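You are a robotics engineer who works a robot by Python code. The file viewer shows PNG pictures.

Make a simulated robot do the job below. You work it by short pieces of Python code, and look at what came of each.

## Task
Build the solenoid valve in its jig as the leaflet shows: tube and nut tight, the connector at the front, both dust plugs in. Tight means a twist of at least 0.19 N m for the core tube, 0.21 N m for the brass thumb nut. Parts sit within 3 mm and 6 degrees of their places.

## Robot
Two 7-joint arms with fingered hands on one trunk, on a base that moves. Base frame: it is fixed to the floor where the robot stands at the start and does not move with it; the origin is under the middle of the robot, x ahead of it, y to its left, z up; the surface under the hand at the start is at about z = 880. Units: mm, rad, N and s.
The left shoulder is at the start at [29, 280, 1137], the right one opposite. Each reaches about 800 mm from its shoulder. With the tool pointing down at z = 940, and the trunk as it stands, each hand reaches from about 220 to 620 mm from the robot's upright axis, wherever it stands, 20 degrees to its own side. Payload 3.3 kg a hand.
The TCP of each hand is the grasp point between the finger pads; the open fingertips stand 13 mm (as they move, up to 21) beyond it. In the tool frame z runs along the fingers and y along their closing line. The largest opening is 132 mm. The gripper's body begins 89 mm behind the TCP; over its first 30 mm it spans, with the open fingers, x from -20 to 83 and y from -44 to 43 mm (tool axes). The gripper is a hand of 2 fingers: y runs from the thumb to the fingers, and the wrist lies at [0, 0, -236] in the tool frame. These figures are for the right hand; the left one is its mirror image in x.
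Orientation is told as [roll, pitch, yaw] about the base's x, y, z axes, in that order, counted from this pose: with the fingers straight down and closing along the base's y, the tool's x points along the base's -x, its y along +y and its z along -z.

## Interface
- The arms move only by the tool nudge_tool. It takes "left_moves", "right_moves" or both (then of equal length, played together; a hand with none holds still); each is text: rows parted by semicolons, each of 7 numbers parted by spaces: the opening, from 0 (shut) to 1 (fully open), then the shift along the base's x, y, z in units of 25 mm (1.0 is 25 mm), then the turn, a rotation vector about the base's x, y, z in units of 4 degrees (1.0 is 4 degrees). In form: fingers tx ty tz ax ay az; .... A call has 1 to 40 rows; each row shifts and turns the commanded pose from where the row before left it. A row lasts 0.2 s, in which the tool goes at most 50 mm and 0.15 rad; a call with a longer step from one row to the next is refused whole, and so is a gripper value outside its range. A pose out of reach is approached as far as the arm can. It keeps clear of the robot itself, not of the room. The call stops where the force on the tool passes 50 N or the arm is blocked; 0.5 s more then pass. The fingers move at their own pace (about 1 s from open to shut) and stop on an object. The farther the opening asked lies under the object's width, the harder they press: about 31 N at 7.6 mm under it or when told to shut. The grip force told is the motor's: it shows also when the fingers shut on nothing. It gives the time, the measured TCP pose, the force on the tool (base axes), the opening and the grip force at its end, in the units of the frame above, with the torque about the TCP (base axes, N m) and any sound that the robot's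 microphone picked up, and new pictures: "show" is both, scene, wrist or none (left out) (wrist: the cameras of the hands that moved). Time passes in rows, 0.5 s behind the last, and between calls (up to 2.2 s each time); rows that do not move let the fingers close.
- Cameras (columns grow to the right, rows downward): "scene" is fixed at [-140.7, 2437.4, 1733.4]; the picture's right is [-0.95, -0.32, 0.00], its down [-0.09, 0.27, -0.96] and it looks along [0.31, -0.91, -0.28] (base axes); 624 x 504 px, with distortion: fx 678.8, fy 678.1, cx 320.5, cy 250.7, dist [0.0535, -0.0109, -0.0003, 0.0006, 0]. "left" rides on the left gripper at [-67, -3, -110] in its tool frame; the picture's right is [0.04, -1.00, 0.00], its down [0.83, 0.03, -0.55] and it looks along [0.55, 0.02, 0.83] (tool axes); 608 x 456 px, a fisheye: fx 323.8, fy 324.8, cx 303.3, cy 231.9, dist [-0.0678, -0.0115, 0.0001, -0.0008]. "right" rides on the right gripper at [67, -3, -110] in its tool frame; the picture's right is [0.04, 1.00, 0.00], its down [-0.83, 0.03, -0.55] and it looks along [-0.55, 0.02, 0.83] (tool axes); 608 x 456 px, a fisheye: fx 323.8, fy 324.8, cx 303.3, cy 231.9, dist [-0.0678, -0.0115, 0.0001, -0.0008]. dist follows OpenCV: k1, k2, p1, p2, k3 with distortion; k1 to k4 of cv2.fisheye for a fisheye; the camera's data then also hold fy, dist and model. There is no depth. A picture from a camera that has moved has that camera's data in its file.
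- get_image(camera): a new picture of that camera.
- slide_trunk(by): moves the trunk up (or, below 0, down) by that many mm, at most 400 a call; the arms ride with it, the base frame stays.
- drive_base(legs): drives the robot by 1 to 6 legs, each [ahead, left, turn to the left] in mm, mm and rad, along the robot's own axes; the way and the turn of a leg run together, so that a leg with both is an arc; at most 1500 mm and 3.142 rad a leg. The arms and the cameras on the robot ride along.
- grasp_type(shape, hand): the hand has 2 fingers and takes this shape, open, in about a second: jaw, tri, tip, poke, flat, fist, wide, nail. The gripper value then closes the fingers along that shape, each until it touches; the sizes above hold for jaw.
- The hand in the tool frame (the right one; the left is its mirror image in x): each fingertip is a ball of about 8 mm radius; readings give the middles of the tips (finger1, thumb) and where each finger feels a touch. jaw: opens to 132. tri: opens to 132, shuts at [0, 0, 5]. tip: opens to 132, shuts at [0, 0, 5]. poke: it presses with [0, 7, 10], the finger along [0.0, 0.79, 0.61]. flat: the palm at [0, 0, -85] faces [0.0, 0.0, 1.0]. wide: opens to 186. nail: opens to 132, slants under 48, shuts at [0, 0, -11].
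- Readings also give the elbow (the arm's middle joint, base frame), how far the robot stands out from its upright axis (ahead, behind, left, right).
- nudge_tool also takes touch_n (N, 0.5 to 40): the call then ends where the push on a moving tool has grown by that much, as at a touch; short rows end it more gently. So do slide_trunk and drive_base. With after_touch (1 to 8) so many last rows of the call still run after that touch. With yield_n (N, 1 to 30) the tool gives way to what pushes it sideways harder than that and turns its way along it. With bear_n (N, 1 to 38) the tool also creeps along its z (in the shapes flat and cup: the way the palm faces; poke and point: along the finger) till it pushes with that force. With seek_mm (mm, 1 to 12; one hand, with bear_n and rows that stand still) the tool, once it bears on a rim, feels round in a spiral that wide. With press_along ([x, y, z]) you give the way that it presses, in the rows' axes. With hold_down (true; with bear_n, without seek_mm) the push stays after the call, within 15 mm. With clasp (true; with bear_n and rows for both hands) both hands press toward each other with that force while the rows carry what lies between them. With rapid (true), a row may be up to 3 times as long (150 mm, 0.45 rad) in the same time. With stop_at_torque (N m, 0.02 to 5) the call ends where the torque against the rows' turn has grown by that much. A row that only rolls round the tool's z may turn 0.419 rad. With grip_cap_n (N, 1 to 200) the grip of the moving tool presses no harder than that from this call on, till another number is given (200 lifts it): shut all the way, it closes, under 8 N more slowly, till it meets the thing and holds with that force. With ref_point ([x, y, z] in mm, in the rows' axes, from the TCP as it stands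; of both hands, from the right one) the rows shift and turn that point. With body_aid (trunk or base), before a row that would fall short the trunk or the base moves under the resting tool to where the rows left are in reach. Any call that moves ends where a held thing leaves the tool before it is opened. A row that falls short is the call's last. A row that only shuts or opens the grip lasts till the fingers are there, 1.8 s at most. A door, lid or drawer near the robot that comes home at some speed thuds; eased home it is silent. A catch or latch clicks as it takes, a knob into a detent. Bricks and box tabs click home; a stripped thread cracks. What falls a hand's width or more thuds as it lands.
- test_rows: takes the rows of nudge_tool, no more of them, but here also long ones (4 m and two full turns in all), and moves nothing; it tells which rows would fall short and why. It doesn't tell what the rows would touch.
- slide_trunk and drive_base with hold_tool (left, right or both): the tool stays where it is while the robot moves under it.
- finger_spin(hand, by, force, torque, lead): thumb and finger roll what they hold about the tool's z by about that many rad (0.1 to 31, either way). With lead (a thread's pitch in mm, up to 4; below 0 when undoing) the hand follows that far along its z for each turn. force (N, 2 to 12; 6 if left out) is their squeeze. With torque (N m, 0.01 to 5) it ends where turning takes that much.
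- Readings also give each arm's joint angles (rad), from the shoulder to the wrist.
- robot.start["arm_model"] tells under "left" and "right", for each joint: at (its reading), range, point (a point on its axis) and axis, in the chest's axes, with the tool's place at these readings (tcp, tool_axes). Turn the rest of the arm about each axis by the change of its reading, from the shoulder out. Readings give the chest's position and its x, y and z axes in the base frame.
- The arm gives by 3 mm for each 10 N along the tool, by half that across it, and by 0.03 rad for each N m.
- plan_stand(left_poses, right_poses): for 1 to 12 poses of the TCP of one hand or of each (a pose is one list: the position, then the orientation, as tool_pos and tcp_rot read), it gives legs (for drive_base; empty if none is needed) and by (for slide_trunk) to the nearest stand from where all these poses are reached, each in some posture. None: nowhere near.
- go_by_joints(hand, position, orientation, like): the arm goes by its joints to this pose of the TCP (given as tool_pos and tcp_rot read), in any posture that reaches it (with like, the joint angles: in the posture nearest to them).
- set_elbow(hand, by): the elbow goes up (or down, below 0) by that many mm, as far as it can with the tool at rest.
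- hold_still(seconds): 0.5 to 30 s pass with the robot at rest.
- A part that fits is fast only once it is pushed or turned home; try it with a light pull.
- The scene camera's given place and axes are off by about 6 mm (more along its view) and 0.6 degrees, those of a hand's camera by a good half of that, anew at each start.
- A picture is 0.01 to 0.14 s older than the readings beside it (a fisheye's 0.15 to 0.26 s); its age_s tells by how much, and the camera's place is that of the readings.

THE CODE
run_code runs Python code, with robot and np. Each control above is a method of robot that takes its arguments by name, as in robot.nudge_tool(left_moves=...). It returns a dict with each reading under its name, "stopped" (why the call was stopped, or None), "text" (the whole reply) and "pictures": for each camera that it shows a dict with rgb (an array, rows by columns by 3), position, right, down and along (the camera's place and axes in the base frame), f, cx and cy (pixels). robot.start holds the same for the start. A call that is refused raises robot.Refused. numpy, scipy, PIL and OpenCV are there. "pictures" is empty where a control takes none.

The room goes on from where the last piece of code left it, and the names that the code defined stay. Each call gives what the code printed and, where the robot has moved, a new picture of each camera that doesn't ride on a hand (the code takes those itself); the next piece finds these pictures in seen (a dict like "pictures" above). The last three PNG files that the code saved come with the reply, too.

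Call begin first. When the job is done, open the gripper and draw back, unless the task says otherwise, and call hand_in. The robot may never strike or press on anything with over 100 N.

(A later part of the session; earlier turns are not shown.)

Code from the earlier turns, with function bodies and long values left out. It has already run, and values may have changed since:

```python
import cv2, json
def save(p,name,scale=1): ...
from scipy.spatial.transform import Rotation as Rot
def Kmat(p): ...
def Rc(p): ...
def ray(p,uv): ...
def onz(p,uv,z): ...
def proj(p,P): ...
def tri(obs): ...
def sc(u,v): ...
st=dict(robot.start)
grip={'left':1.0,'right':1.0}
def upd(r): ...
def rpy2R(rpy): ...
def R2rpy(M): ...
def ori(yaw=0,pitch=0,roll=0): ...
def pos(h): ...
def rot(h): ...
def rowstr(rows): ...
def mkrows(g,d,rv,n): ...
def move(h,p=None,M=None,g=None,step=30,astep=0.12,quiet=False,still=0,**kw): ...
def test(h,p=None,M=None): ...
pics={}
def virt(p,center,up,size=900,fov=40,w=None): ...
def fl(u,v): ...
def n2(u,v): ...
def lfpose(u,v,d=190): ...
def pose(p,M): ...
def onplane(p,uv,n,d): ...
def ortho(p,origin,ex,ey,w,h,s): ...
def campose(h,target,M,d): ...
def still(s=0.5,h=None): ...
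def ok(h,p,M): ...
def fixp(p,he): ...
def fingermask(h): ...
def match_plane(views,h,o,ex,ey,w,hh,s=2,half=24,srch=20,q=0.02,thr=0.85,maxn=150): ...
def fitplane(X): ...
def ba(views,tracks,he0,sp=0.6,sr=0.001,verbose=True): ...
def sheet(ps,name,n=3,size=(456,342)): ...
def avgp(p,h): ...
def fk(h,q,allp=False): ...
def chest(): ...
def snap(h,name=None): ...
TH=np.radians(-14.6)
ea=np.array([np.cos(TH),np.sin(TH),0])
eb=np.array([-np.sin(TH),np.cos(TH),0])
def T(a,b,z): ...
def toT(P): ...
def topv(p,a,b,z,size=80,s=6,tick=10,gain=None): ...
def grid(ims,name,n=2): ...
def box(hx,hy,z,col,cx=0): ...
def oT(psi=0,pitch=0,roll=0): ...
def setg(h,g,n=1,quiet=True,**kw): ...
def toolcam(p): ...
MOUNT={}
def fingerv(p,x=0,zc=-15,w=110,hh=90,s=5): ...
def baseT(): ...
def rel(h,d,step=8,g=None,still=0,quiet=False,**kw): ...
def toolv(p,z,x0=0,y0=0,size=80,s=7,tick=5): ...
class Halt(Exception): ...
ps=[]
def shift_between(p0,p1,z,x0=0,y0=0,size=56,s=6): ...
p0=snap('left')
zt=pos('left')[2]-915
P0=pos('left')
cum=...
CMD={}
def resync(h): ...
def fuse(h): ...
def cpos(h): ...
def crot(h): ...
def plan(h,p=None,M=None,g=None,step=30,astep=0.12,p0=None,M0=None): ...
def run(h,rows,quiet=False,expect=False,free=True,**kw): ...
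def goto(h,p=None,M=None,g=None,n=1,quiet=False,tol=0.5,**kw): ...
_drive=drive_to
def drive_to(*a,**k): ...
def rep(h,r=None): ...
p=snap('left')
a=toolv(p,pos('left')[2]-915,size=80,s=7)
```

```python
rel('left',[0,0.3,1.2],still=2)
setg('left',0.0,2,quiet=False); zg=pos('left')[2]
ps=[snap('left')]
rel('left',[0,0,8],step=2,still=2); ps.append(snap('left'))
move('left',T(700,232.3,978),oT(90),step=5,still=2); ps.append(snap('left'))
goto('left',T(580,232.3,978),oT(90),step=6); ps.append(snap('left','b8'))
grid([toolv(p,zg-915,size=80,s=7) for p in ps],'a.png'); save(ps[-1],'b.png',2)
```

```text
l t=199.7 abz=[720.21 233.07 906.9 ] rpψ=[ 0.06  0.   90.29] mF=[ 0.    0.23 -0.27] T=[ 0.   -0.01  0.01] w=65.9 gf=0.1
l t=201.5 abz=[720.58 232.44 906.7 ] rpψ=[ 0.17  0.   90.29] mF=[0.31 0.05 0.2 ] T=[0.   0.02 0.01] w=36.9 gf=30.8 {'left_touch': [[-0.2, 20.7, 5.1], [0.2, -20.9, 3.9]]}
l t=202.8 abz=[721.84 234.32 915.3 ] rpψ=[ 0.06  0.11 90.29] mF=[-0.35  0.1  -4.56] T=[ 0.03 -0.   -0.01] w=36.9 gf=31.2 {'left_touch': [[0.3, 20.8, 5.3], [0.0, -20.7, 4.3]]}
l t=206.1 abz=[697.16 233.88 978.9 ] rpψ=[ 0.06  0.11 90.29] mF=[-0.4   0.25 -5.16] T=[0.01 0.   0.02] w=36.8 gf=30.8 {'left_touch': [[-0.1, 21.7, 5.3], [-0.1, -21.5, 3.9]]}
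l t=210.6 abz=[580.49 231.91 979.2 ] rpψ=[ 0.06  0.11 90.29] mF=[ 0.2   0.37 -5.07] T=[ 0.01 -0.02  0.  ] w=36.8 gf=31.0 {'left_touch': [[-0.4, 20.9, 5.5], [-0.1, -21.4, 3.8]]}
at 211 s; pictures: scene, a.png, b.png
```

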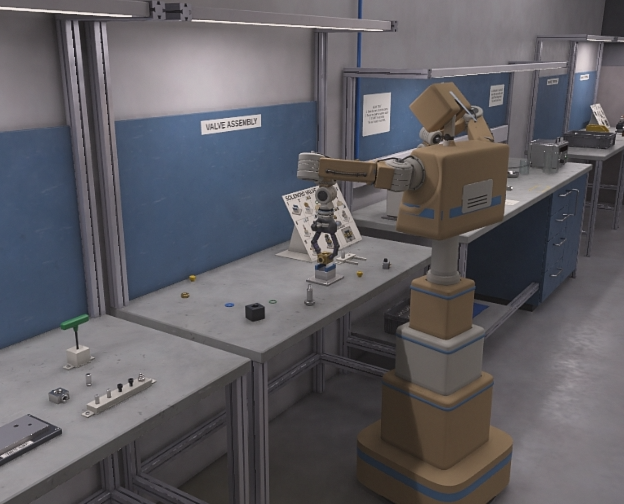

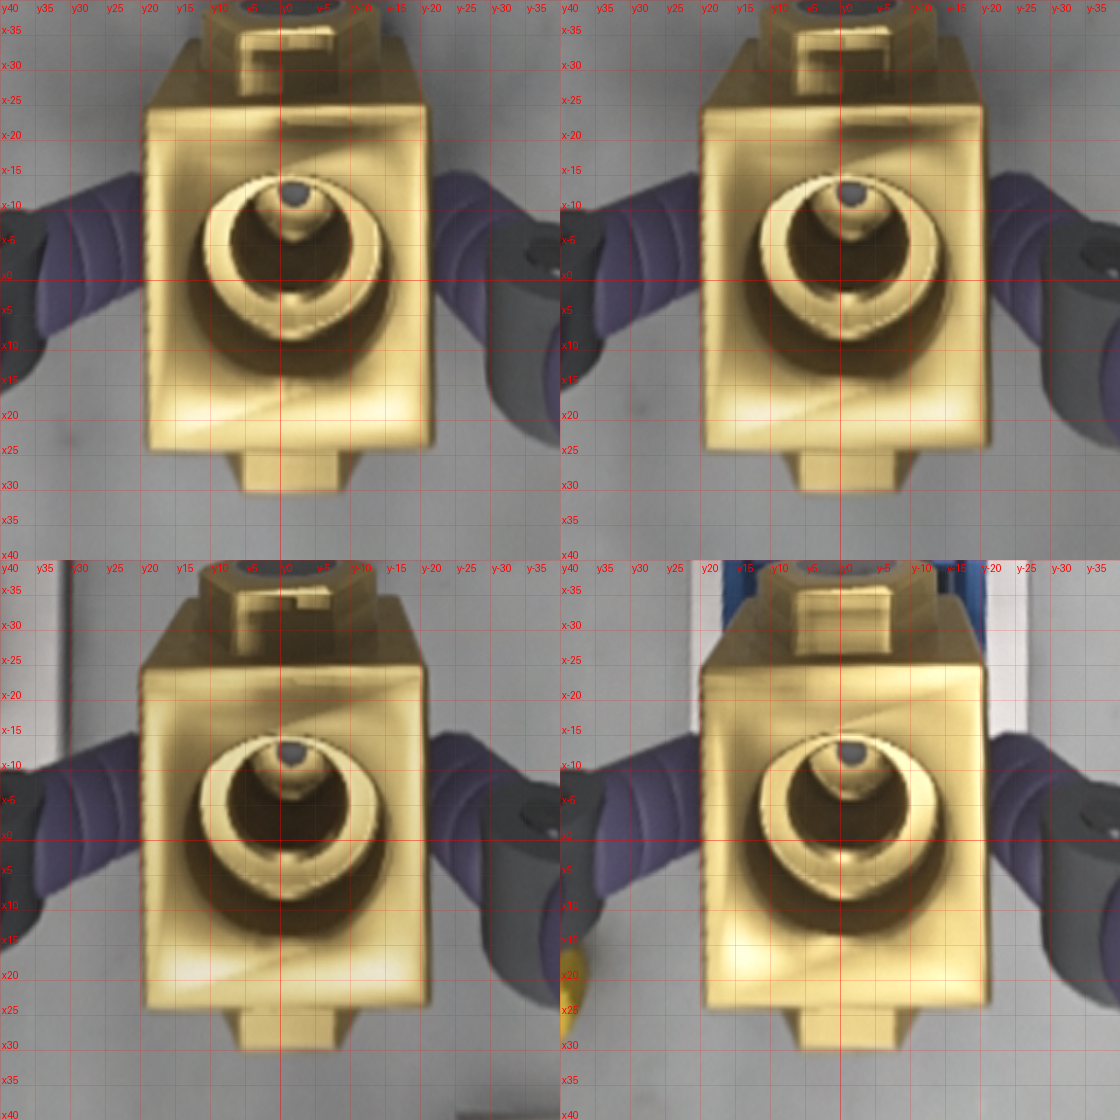

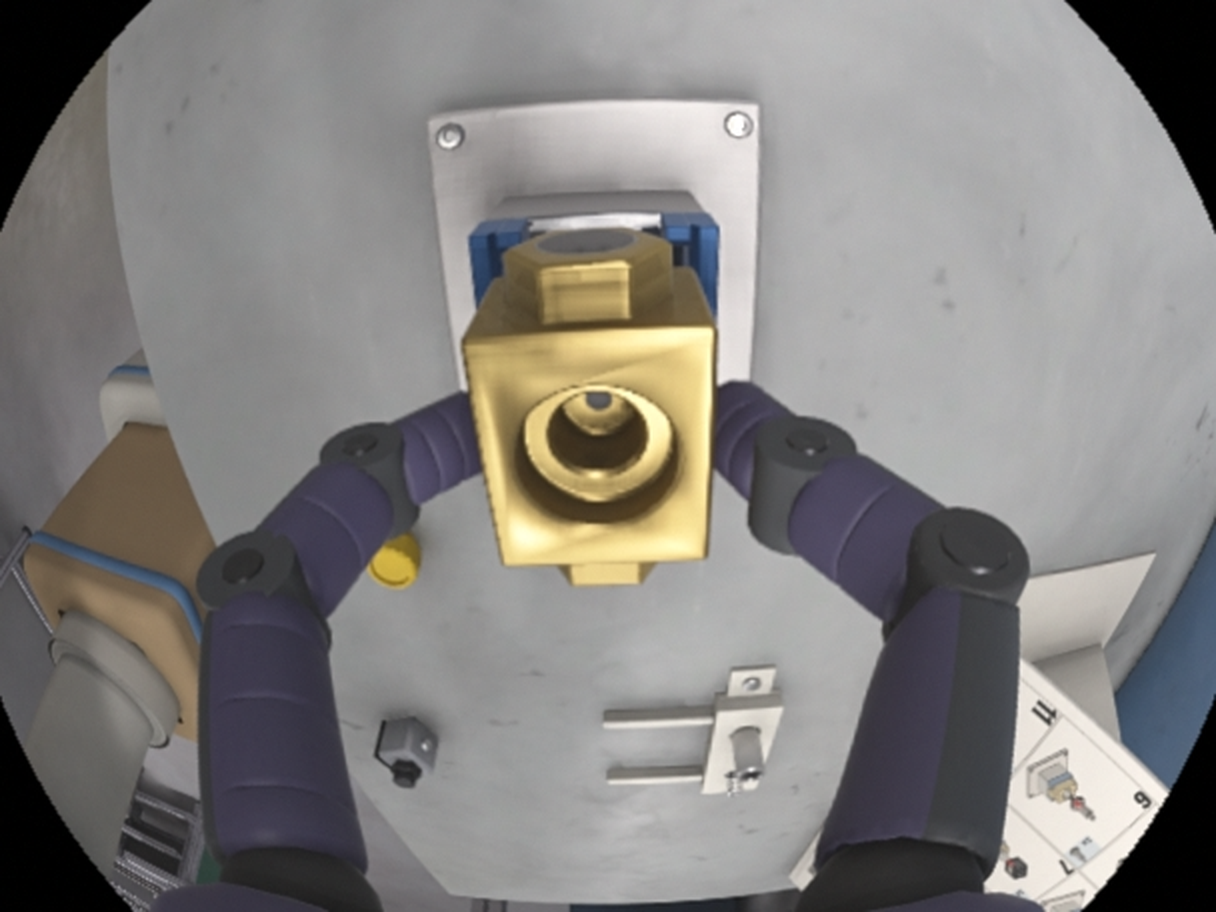

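```python
a=topv(pics['b8'],580,240,941.5,80,7,5)
goto('left',T(579.3,231.6,971),oT(90),step=3); p=snap('left'); b=topv(p,580,240,941.5,80,7,5)
r=rel('left',[0,0,-20],step=1.5,touch_n=4,expect=True); still(0.5,'left')
p=snap('left'); c=topv(p,580,240,941.5,80,7,5); d=topv(p,580,240,960,80,7,5)
grid([a,b,c,d],'a.png')
```

```text
l t=211.7 abz=[578.61 232.35 970.6 ] rpψ=[ 0.17  0.   90.29] mF=[-0.19 -0.3  -5.55] T=[ 0.05  0.02 -0.02] w=36.8 gf=30.9 {'left_touch': [[0.1, 20.7, 4.4], [0.1, -21.0, 4.2]]}
l t=213.5 abz=[579.7  230.98 965.3 ] rpψ=[ 0.06  0.   90.29] F=[ 1.3  1.2 -3.5] T=[ 0.02 -0.03  0.02] w=36.8 gf=31.2 STOP: stopped in row 7 (left hand): the force on the tool changed by as much as was asked; the commanded pose now lies on the row's line, as far along as the tool got {'left_touch': [[0.5, 21.3, 5.1], [-0.3, -21.7, 4.2]]}
l t=214.1 abz=[579.7  230.98 965.3 ] rpψ=[ 0.06  0.   90.29] mF=[ 2.26  1.03 -4.41] T=[-0.01 -0.04  0.  ] w=36.8 gf=31.0 {'left_touch': [[-0.2, 21.0, 4.7], [-0.4, -20.9, 4.0]]}
at 214 s; pictures: scene, a.png
```

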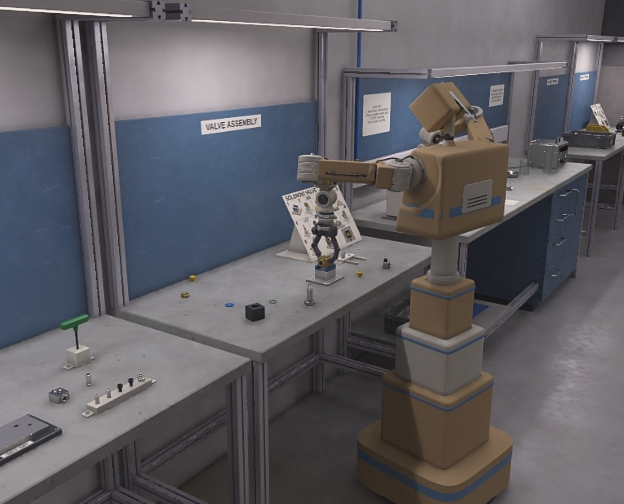

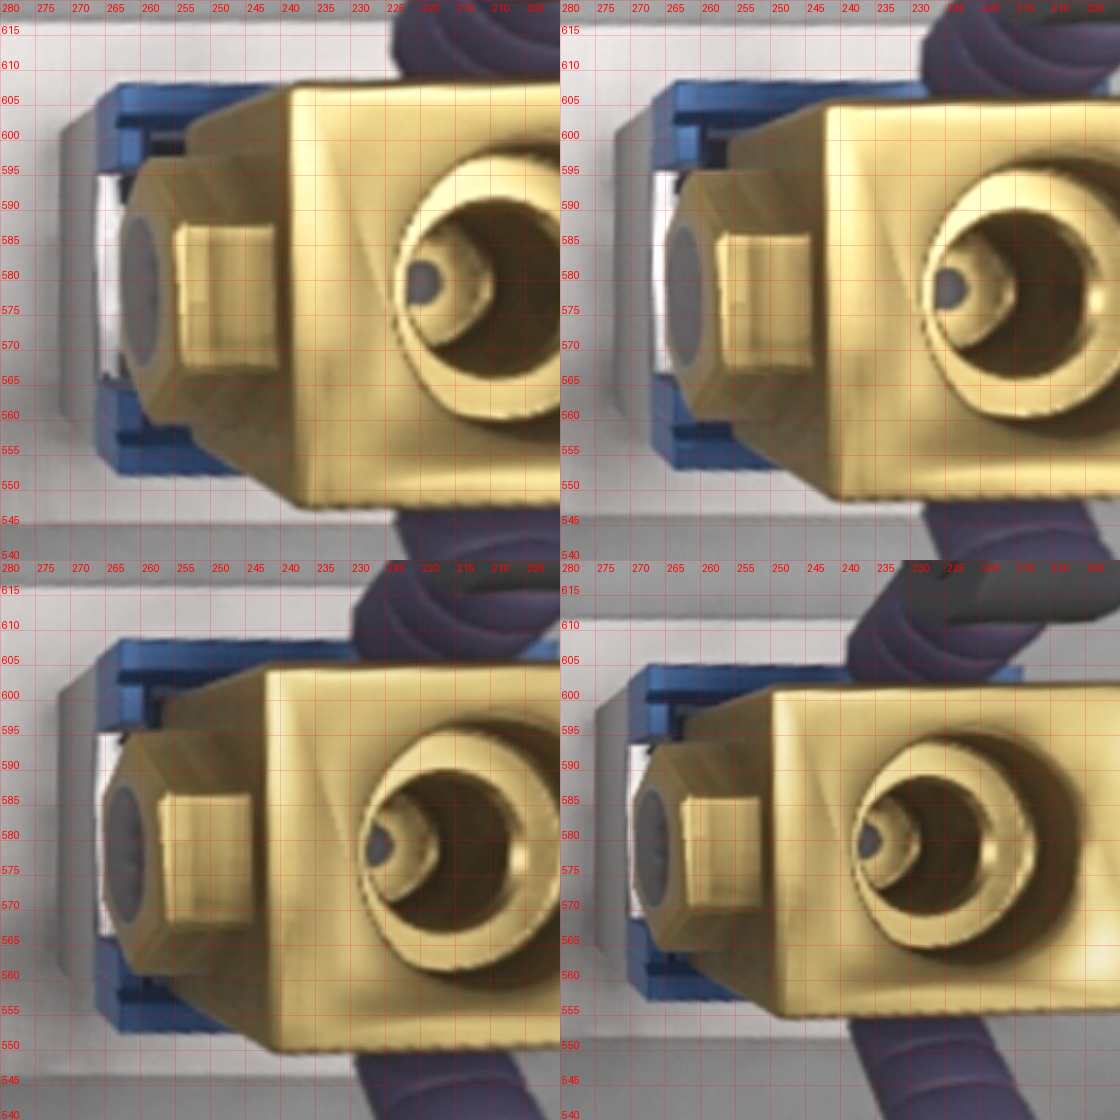

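```python
rel('left',[1.0,0.8,0],still=3)
r=rel('left',[0,0,-14],step=1.5,touch_n=6,expect=True); still(0.5,'left')
p=snap('left'); save(p,'a.png',2)
```

```text
l t=214.9 abz=[579.69 231.39 965.5 ] rpψ=[ 0.06  0.   90.29] mF=[ 1.16  0.07 -4.61] T=[ 0.02 -0.03 -0.03] w=36.7 gf=30.8 {'left_touch': [[-0.5, 21.0, 5.2], [-0.4, -20.3, 3.9]]}
l t=217.7 abz=[578.76 232.19 955.5 ] rpψ=[ 0.29 -0.29 90.06] F=[ 0.6  2.  -4.7] T=[0.03 0.05 0.  ] w=36.5 gf=31.2 STOP: stopped in row 10 (left hand): the force on the tool changed by as much as was asked; the commanded pose now lies on the row's line, as far along as the tool got {'left_touch': [[-0.9, 21.0, 4.8], [-0.2, -21.3, 4.1]]}
l t=218.2 abz=[578.86 232.21 955.5 ] rpψ=[ 0.29 -0.29 90.06] mF=[ 0.04  1.25 -3.56] T=[ 0.03  0.03 -0.02] w=36.5 gf=31.0 {'left_touch': [[0.5, 21.4, 4.6], [-0.3, -20.2, 3.9]]}
at 218 s; pictures: scene, a.png
```

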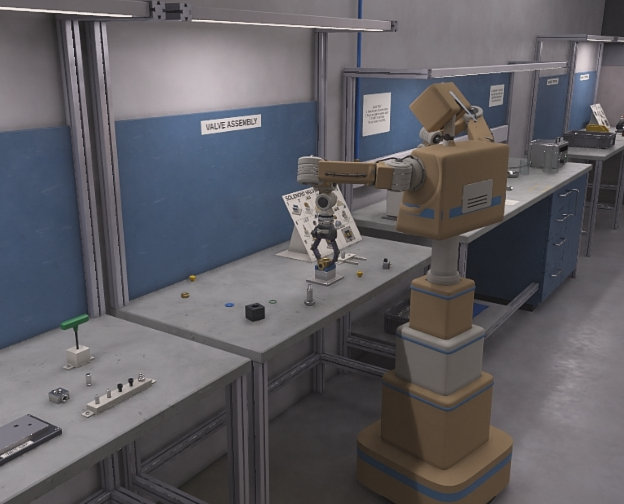

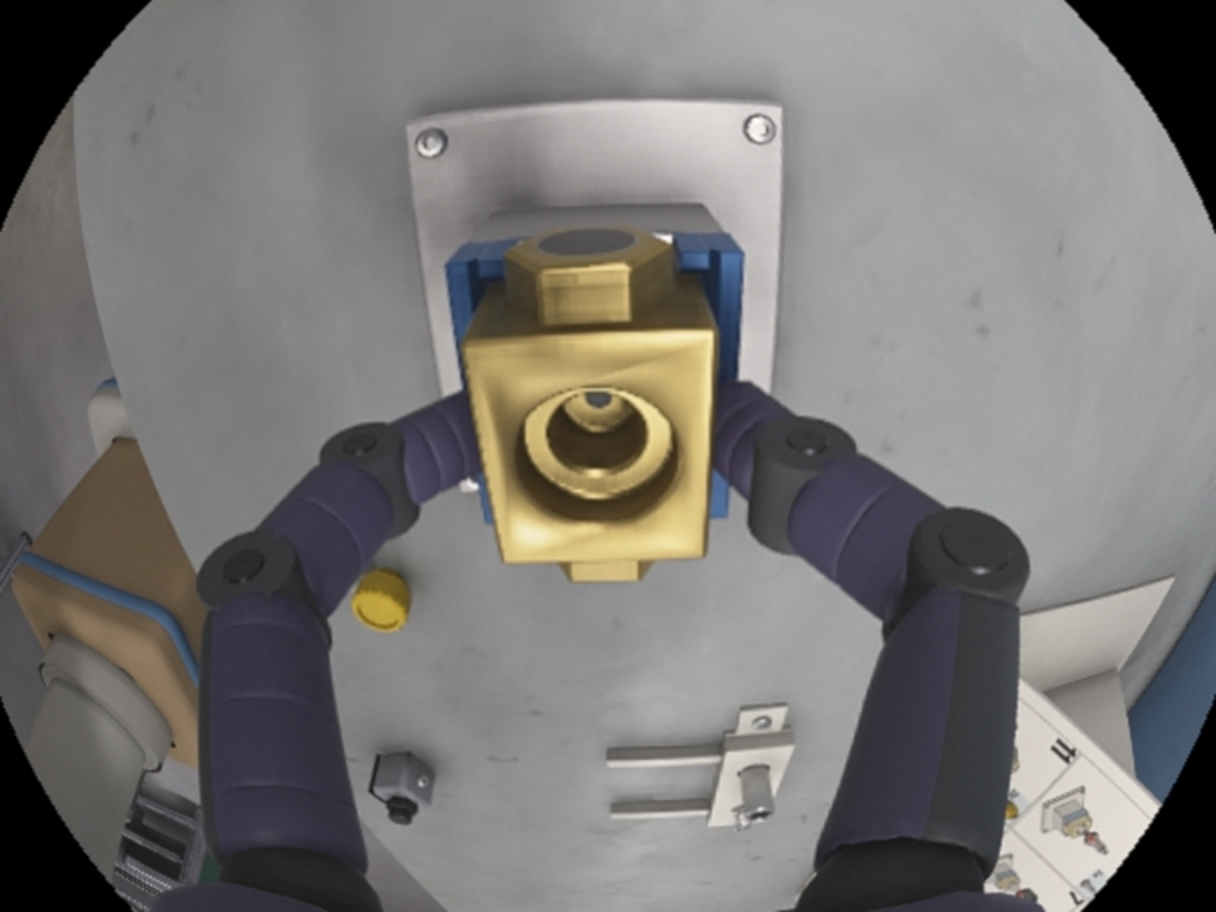

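```python
rel('left',[0,0,0.7],still=1,quiet=True)
run('left',[[g,0,0,0,0,0,0] for g in (0.25,0.29,0.33,0.4,0.5)])
rel('left',[0,0,35],step=8,still=2); p1=snap('left','j1')
goto('left',T(580,232.3,995),oT(0),n=0); p2=snap('left','j2')
grid([topv(p,580,232,960,90,7,5) for p in (p1,p2)],'a.png')
```

```text
l t=220.7 abz=[578.98 232.14 955.9 ] rpψ=[ 0.17 -0.29 90.17] mF=[ 0.18  0.02 -1.42] T=[ 0.04 -0.03  0.02] w=65.4 gf=0.1
l t=222.2 abz=[579.23 231.58 989.1 ] rpψ=[ 0.17 -0.29 90.17] mF=[ 0.2  -0.18  0.25] T=[ 0.02  0.01 -0.02] w=65.5 gf=0.1
l t=225.5 abz=[579.58 232.61 994.8 ] rpψ=[-0.34  0.23 -0.35] mF=[-0.04  0.06 -0.03] T=[-0.01  0.01 -0.03] w=65.5 gf=0.0
at 226 s; pictures: scene, a.png
```

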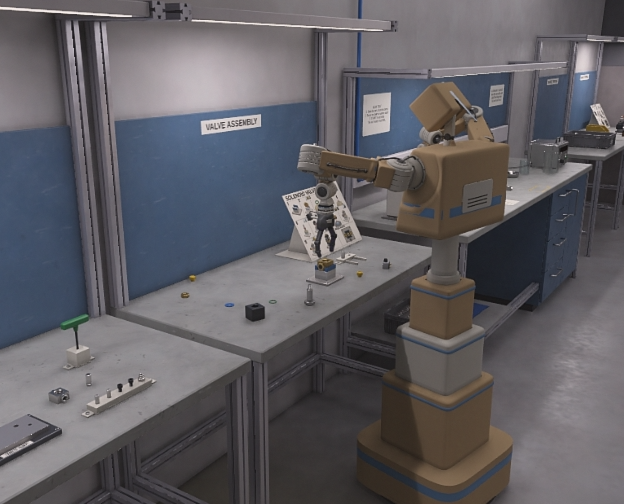

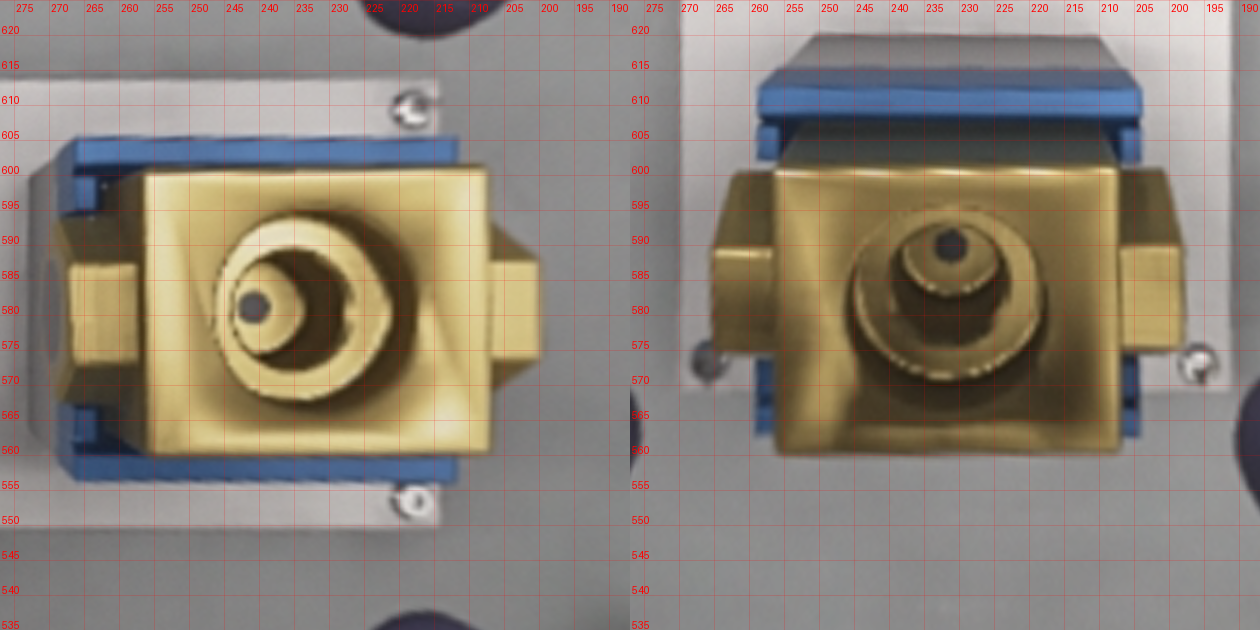

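```python
JA,JB=580.5,231.8
goto('left',T(JA,JB,980),oT(0),g=0.18)
r=rel('left',[0,0,-12],step=1,touch_n=2,expect=True); still(1,'left')
for i in range(3):
    rel('left',[0,0,-1.5],still=4,free=False)
rel('left',[0,0,25],still=2); resync('left')
```

```text
l t=226.6 abz=[580.78 231.99 979.5 ] rpψ=[-0.34  0.11 -0.13] mF=[ 0.34  0.15 -0.11] T=[-0.   -0.03 -0.02] w=24.1 gf=0.1
l t=228.8 abz=[579.87 232.68 973.4 ] rpψ=[-0.23  0.11 -0.13] F=[ 0.7 -0.7  0. ] T=[-0.   -0.02  0.01] w=24.1 gf=0.0 STOP: stopped in row 9 (left hand): the force on the tool changed by as much as was asked; the commanded pose now lies on the row's line, as far along as the tool got {'left_touch': [[-1.9, 17.8, 13.5], [-1.2, -22.5, 13.1]]}
l t=229.8 abz=[579.8  232.56 973.4 ] rpψ=[-0.23  0.11 -0.13] mF=[ 0.3  -0.28  1.6 ] T=[ 0.02 -0.01 -0.03] w=24.4 gf=0.0 {'left_touch': [[-1.4, 18.6, 14.3], None]}
l t=230.8 abz=[579.75 232.75 973.4 ] rpψ=[-0.11  0.17 -0.13] mF=[0.57 0.35 4.33] T=[ 0.06 -0.    0.  ] w=23.9 gf=0.1 {'left_touch': [[0.4, 19.5, 14.1], None]}
l t=231.9 abz=[579.75 232.75 973.3 ] rpψ=[-0.11  0.06 -0.13] mF=[-0.28  0.94  9.19] T=[ 0.09 -0.02  0.01] w=24.4 gf=0.1 {'left_touch': [[-0.2, 20.0, 13.9], [-1.5, -23.5, 14.5]]}
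l t=233.0 abz=[579.8  232.56 973.6 ] rpψ=[ 0.    0.06 -0.13] mF=[-0.6   1.37 12.99] T=[0.12 0.02 0.03] w=22.5 gf=0.0 {'left_touch': [[0.8, 19.4, 15.6], [0.3, -21.6, 15.2]]}
l t=234.3 abz=[579.95 231.98 993.6 ] rpψ=[-0.29  0.17 -0.07] mF=[ 0.29 -0.12  0.16] T=[ 0.01 -0.03 -0.03] w=24.9 gf=0.0
at 234 s; pictures: scene
```

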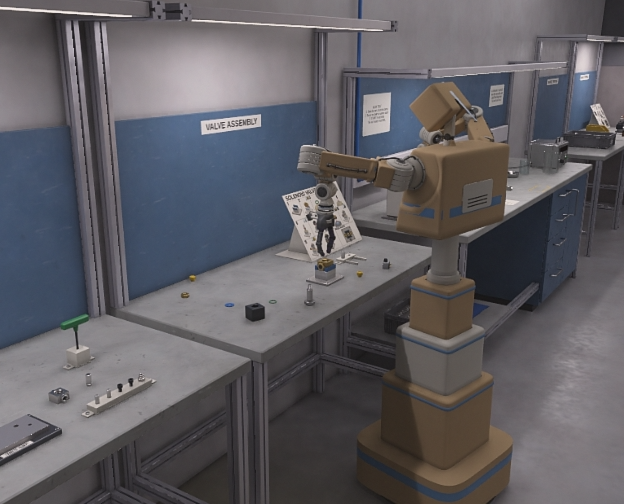

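```python
goto('left',T(580,260,1040),oT(0),g=1.0,n=0)
drive_to(170,60,0,turn_first=False); rep('left')
sv=[]
for P,M in [(T(600,540,1020),oT(0)),(T(600,540,1020),oT(90)),(T(570,560,1020),oT(180)),(T(540,560,1020),oT(260))]:
    if not ok('left',P,M): continue
    goto('left',P,M,n=0); sv.append(snap('left'))
sheet(sv,'a.png',2,(608,456))
```

```text
l t=235.3 abz=[ 581.12  261.63 1039.7 ] rpψ=[ 0.06 -0.23 -0.13] mF=[-0.32  0.37  0.53] T=[ 0.   -0.01  0.01] w=131.9 gf=0.0
base [171.26  62.18  -0.18] None {}
l t=237.8 abz=[ 490.04  404.59 1041.8 ] rpψ=[ 0.11 -0.17 11.39] F=[-0.3 -0.2 -0.4] T=[-0.02  0.01 -0.01] w=131.9 gf=0.1
l t=239.5 abz=[ 598.84  541.12 1020.7 ] rpψ=[-0.11  0.06  0.28] mF=[ 0.28  0.29 -0.07] T=[-0.   -0.03 -0.01] w=131.9 gf=0.1
l t=242.8 abz=[ 601.16  538.94 1020.9 ] rpψ=[ 0.17  0.   89.83] mF=[-0.33 -0.27  0.23] T=[0.02 0.04 0.04] w=131.9 gf=0.0
l t=246.2 abz=[ 571.08  559.21 1017.8 ] rpψ=[  0.4   -0.23 179.9 ] mF=[-0.13  0.33 -0.52] T=[0.03 0.02 0.01] w=131.9 gf=0.0
l t=249.1 abz=[ 541.88  561.42 1019.7 ] rpψ=[  0.    -0.23 260.18] mF=[-0.39  0.07  0.01] T=[-0.01  0.01  0.  ] w=131.9 gf=0.0
at 249 s; pictures: scene, a.png
```

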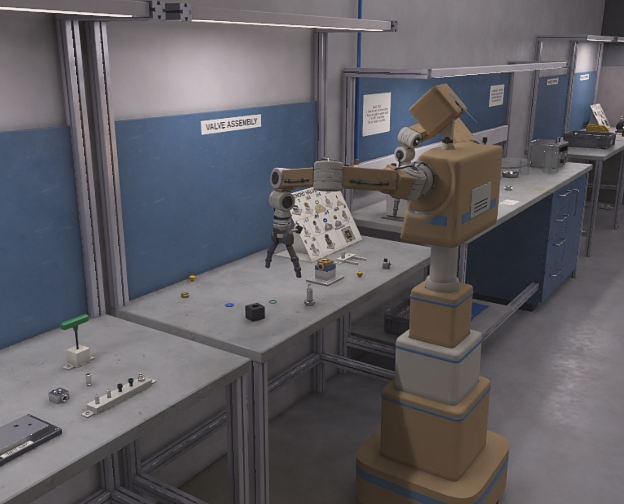

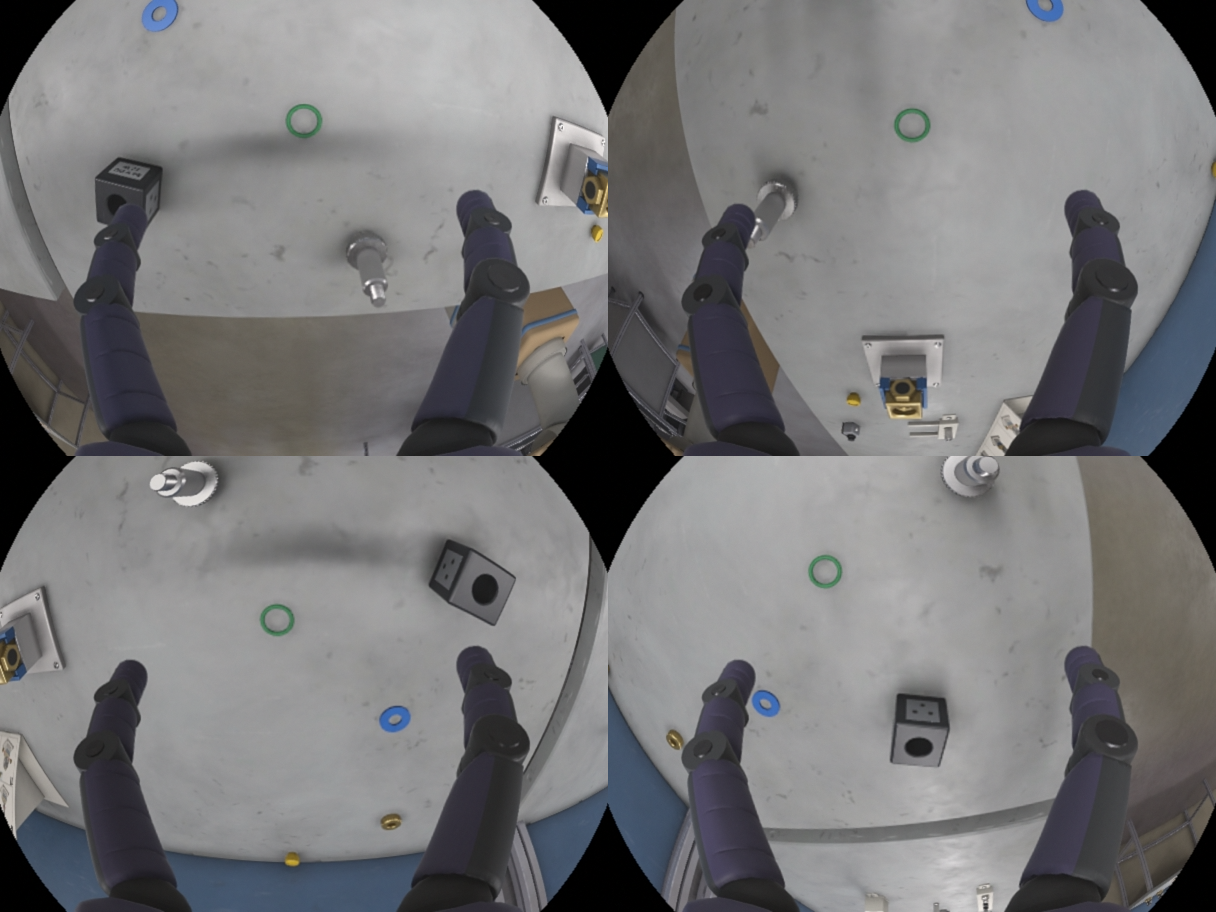

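```python
def green(rgb):
    x=rgb.astype(float); return x[...,1]-0.5*(x[...,0]+x[...,2])
def blue(rgb):
    x=rgb.astype(float); return x[...,2]-x[...,0]
def ringfit(p,c,ex,ey,size=50,s=8,fn=green):
    g=fn(ortho(p,c,ex,ey,size,size,s)); m=g>0.5*np.percentile(g,99.5)
    n,lab,stt,cen=cv2.connectedComponentsWithStats(m.astype(np.uint8)); k=1+np.argmax(stt[1:,4]); m=(lab==k).astype(np.uint8)
    cs,_=cv2.findContours(m,cv2.RETR_CCOMP,cv2.CHAIN_APPROX_NONE); out=[]
    for cc in sorted(cs,key=len,reverse=True)[:2]:
        (u,v),(w,hh),an=cv2.fitEllipse(cc); out.append((np.array(c)+(u-size*s/2)/s*np.array(ex)-(v-size*s/2)/s*np.array(ey),w/s,hh/s))
    return out
for p in sv:
    o=ringfit(p,T(602,543,882.5),-eb,ea,70); print([(toT(c),round(w,1),round(h_,1)) for c,w,h_ in o])
for p in (sv[1],sv[2],sv[3]):
    o=ringfit(p,T(715,646,882),-eb,ea,80,fn=blue); print('washer',[(toT(c),round(w,1),round(h_,1)) for c,w,h_ in o])
grid([topv(p,490,485,895,80,6) for p in sv],'a.png')
grid([topv(p,570,690,921,100,5) for p in (sv[0],sv[2],sv[3])],'b.png',3)
```

```text
[(array([602.43, 537.2 , 882.5 ]), 26.9, 27.1), (array([602.1 , 537.19, 882.5 ]), 20.6, 20.9)]
[(array([602.27, 537.58, 882.5 ]), 27.1, 27.2), (array([602.28, 537.58, 882.5 ]), 20.5, 20.7)]
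[(array([601.91, 538.15, 882.5 ]), 26.8, 27.2), (array([601.9 , 538.17, 882.5 ]), 20.1, 20.4)]
[(array([602.54, 536.98, 882.5 ]), 27.0, 27.1), (array([602.49, 536.98, 882.5 ]), 20.3, 20.4)]
washer [(array([710.39, 641.6 , 882.  ]), 21.8, 32.7)]
washer [(array([707.72, 645.36, 882.  ]), 31.4, 32.2), (array([707.68, 645.39, 882.  ]), 12.8, 13.1)]
washer [(array([709.14, 644.52, 882.  ]), 31.5, 32.5), (array([709.09, 644.56, 882.  ]), 12.8, 13.0)]
at 249 s; pictures: a.png, b.png
```

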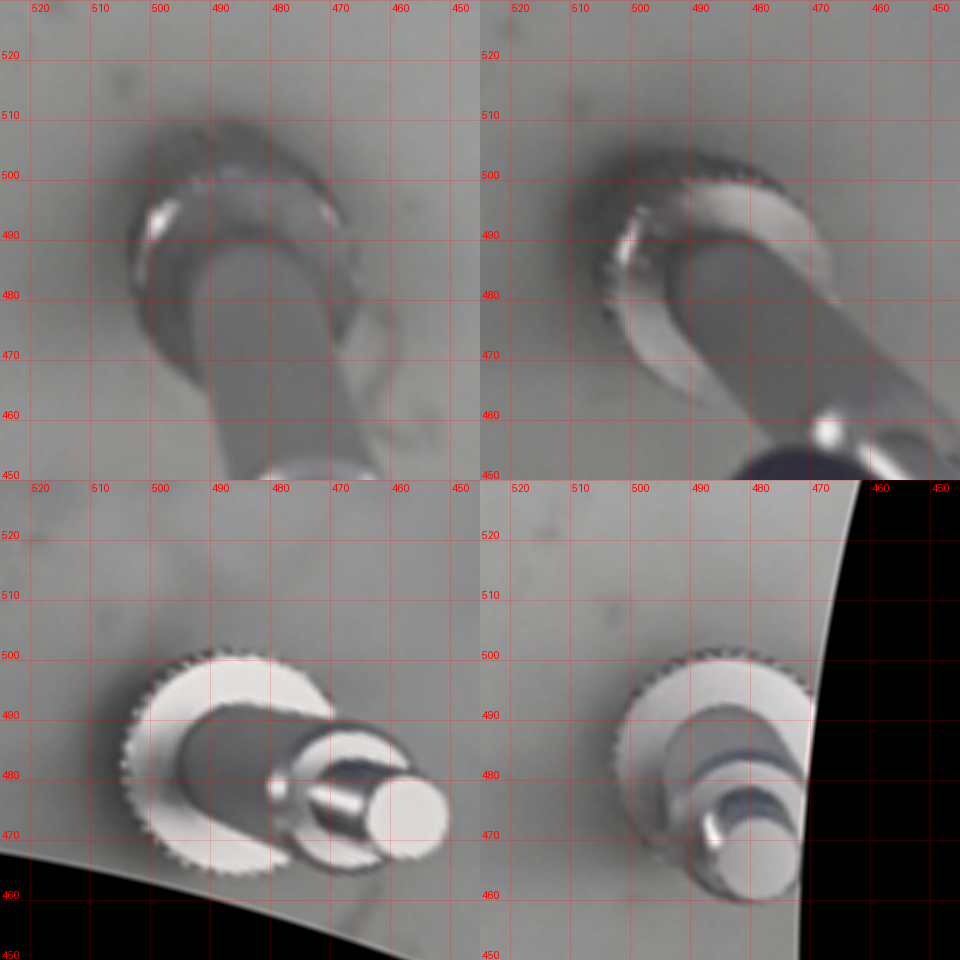

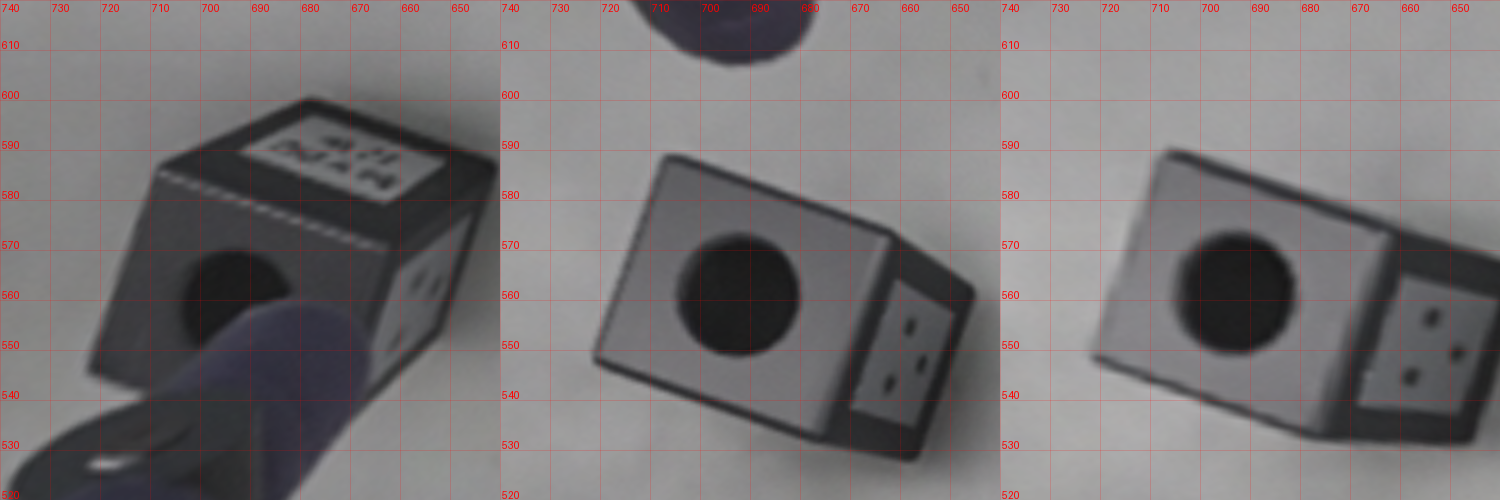

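```python
def shape(h,s):
    r=upd(robot.grasp_type(shape=s,hand=h)); grip[h]=1.0; return r
goto('left',T(602.3,537.5,1000),oT(90),n=0)
shape('left','nail'); setg('left',0.295,1,quiet=False); print(st['left_fingertips'])
M=oT(90)
goto('left',T(602.3,537.5,888)+M@[0,0.5,0],M,step=15)
p=snap('left'); o=ringfit(p,T(602,538,882.5),-eb,ea,60); print([(toT(c),round(w,1),round(h_,1)) for c,w,h_ in o], toT(p['position']-p['R']@MOUNT['left'][0]),st['left_fingertips'])
grid([toolv(p,pos('left')[2]-882.5,size=70,s=8)],'a.png',1)
```

```text
l t=254.7 abz=[605.92 538.11 999.  ] rpψ=[ 0.29 -0.11 90.35] mF=[0.15 0.06 0.05] T=[ 0.01 -0.01  0.02] w=131.9 gf=0.0
l t=258.1 abz=[605.83 538.09 999.  ] rpψ=[ 0.29 -0.11 90.4 ] mF=[-0.13 -0.09  0.06] T=[-0.02 -0.01  0.  ] w=37.2 gf=0.1
[[-1.0, 24.6, -11.4], [-0.2, -26.4, -12.3]]
l t=261.0 abz=[603.72 538.26 887.1 ] rpψ=[ 0.06 -0.29 89.71] mF=[ 0.22 -0.39  0.08] T=[ 0.02  0.01 -0.01] w=37.9 gf=0.0
[(array([602.65, 537.75, 882.5 ]), 26.9, 27.4), (array([602.48, 537.79, 882.5 ]), 20.7, 21.1)] [602.98 538.37 887.83] [[0.5, 27.2, -11.3], [0.4, -28.3, -10.1]]
at 261 s; pictures: scene, a.png
```

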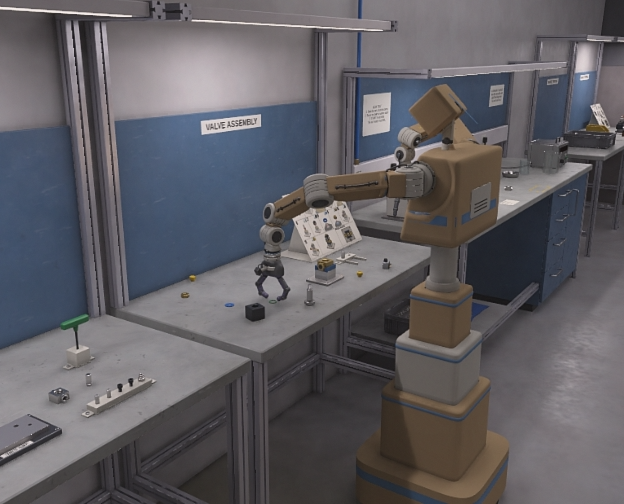

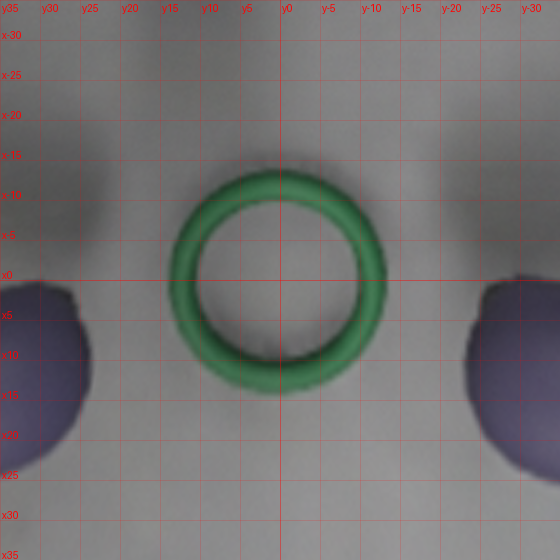

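```python
r=rel('left',[0,0,-14],step=1.5,touch_n=2.5,expect=True); still(0.5,'left')
p0=snap('left'); z0=pos('left')[2]
r=run('left',[[0,0,0,0,0,0,0]]*6,grip_cap_n=5,bear_n=3); print(st['left_fingertips'])
p1=snap('left'); z1=pos('left')[2]
rel('left',[0,0,16],step=8,still=2); print(st['left_fingertips'])
p2=snap('left')
grid([toolv(p0,z0-882.3,size=60,s=8),toolv(p1,z1-882.3,size=60,s=8),toolv(p2,z1-882.3,size=60,s=8)],'a.png',3)
```

```text
l t=263.5 abz=[601.65 538.24 877.4 ] rpψ=[ 0.06 -0.29 89.71] F=[ 0.2 -0.1  0.7] T=[-0.01  0.05  0.  ] w=38.7 gf=0.0 STOP: stopped in row 10 (left hand): the force on the tool changed by as much as was asked; the commanded pose now lies on the row's line, as far along as the tool got {'left_touch': [[2.0, 23.4, -2.3], None]}
l t=264.1 abz=[601.73 538.36 877.5 ] rpψ=[ 0.06 -0.29 89.71] mF=[-0.48 -0.27  1.02] T=[ 0.    0.   -0.01] w=38.7 gf=0.0 {'left_touch': [[2.2, 23.6, -3.1], None]}
l t=266.2 abz=[601.92 538.82 877.3 ] rpψ=[ 0.   -0.29 89.71] mF=[-0.96 -0.11  2.85] T=[ 0.01 -0.03  0.  ] w=20.8 gf=4.8 {'left_touch': [[0.4, 12.3, -5.7], [-0.1, -15.2, -6.0]]}
[[-0.3, 17.4, -11.2], [-0.3, -20.7, -12.2]]
l t=267.1 abz=[601.39 538.07 892.5 ] rpψ=[ 0.   -0.29 89.71] mF=[0.15 0.16 0.41] T=[-0.01 -0.01 -0.03] w=19.6 gf=4.9 {'left_touch': [[-1.2, 11.2, -3.8], [0.6, -15.4, -3.8]]}
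[[-0.4, 15.7, -10.5], [0.3, -20.8, -11.7]]
at 267 s; pictures: scene, a.png
```

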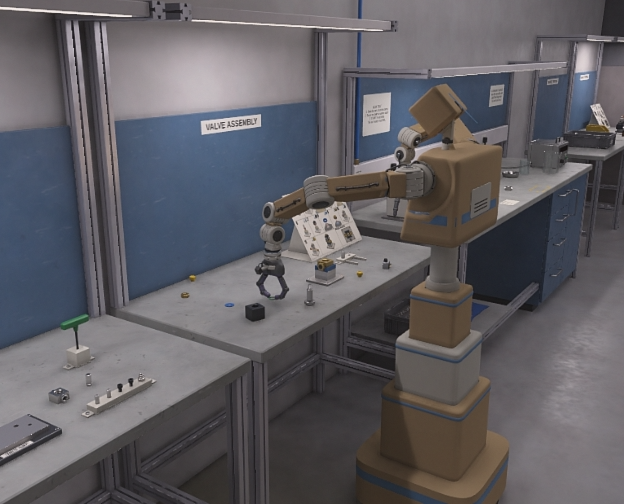

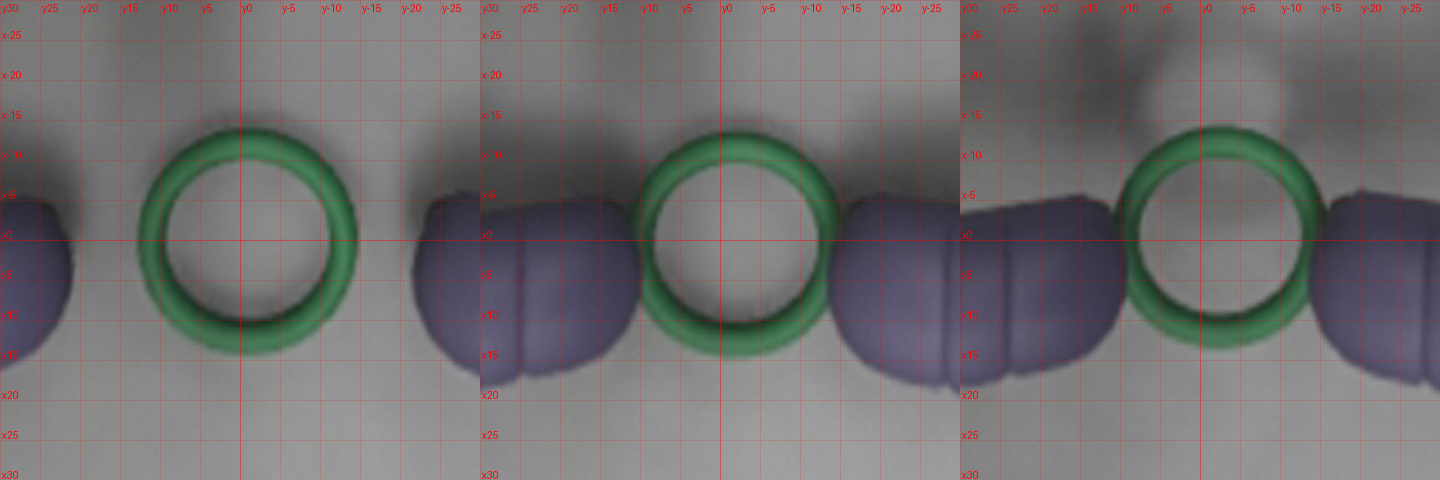

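```python
def ringtool(p,z,size=50,fn=green):
    return ringfit(toolcam(p),[0,-2,z],[0,1,0],[-1,0,0],size,fn=fn)
print(ringtool(p2,-3.8))
move('left',T(600,470,985),oT(90),step=8,still=1); p=snap('left'); print(ringtool(p,-3.8))
goto('left',T(JA-2.3,JB,985),oT(90),step=10); p=snap('left'); print(ringtool(p,-3.8))
goto('left',T(JA-2.3,JB,963),oT(90),step=5); p=snap('left'); print(ringtool(p,-3.8))
zt=pos('left')[2]-959.6
grid([toolv(p,-3.8,size=70,s=8),toolv(p,zt,size=70,s=8)],'a.png')
```

```text
[(array([ 0.45, -2.51, -3.8 ]), 24.631193161010742, 28.392839431762695), (array([ 0.53, -2.31, -3.8 ]), 20.546432495117188, 21.458234786987305)]
l t=270.6 abz=[597.6  470.12 983.3 ] rpψ=[-0.23  0.   90.06] F=[ 0.2  0.3 -0.6] T=[-0.03 -0.02  0.01] w=19.6 gf=5.0 {'left_touch': [[-1.0, 10.9, -3.2], [-0.5, -15.1, -3.9]]}
Traceback (most recent call last):
  File "code42", line 5, in <module>
    move('left',T(600,470,985),oT(90),step=8,still=1); p=snap('left'); print(ringtool(p,-3.8))
                                                                             ~~~~~~~~^^^^^^^^
  File "code42", line 3, in ringtool
    return ringfit(toolcam(p),[0,-2,z],[0,1,0],[-1,0,0],size,fn=fn)
  File "code39", line 11, in ringfit
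    (u,v),(w,hh),an=cv2.fitEllipse(cc); out.append((np.array(c)+(u-size*s/2)/s*np.array(ex)-(v-size*s/2)/s*np.array(ey),w/s,hh/s))
                    ~~~~~~~~~~~~~~^^^^
cv2.error: OpenCV(4.12.0) /io/opencv/modules/imgproc/src/shapedescr.cpp:361: error: (-201:Incorrect size of input array) There should be at least 5 points to fit the ellipse in function 'fitEllipseNoDirect'
at 271 s; pictures: scene
```

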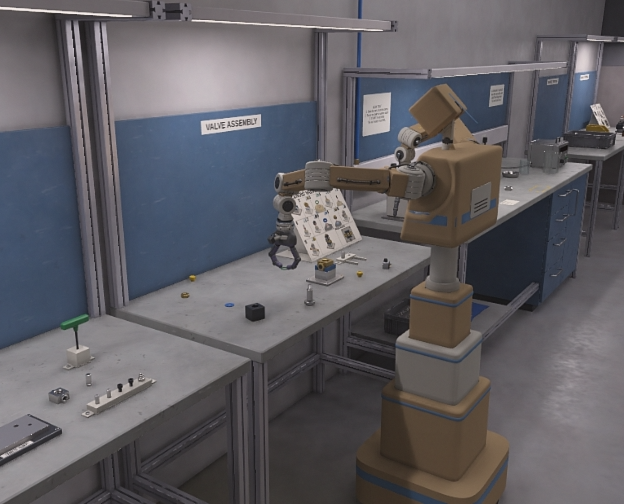

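```python
a=toolv(p,-3.8,size=70,s=8)
goto('left',T(JA-2.3,JB,985),oT(90),step=10)
goto('left',T(JA-2.3,JB,963),oT(90),step=5); p=snap('left')
zt=pos('left')[2]-959.6
grid([a,toolv(p,-3.8,size=70,s=8),toolv(p,zt,size=70,s=8)],'a.png',3)
```

```text
l t=277.2 abz=[578.27 230.09 984.3 ] rpψ=[ 0.06  0.23 90.4 ] mF=[ 0.1  -0.13  0.05] T=[ 0.01 -0.01  0.03] w=19.6 gf=5.2 {'left_touch': [[-1.1, 10.9, -4.3], [-0.5, -15.1, -4.0]]}
l t=278.8 abz=[577.74 232.54 962.7 ] rpψ=[ 0.06  0.23 90.4 ] mF=[ 0.25 -0.33  0.25] T=[-0.01 -0.   -0.03] w=19.6 gf=4.6 {'left_touch': [[-0.8, 11.1, -4.0], [0.7, -15.0, -4.1]]}
at 279 s; pictures: scene, a.png
```

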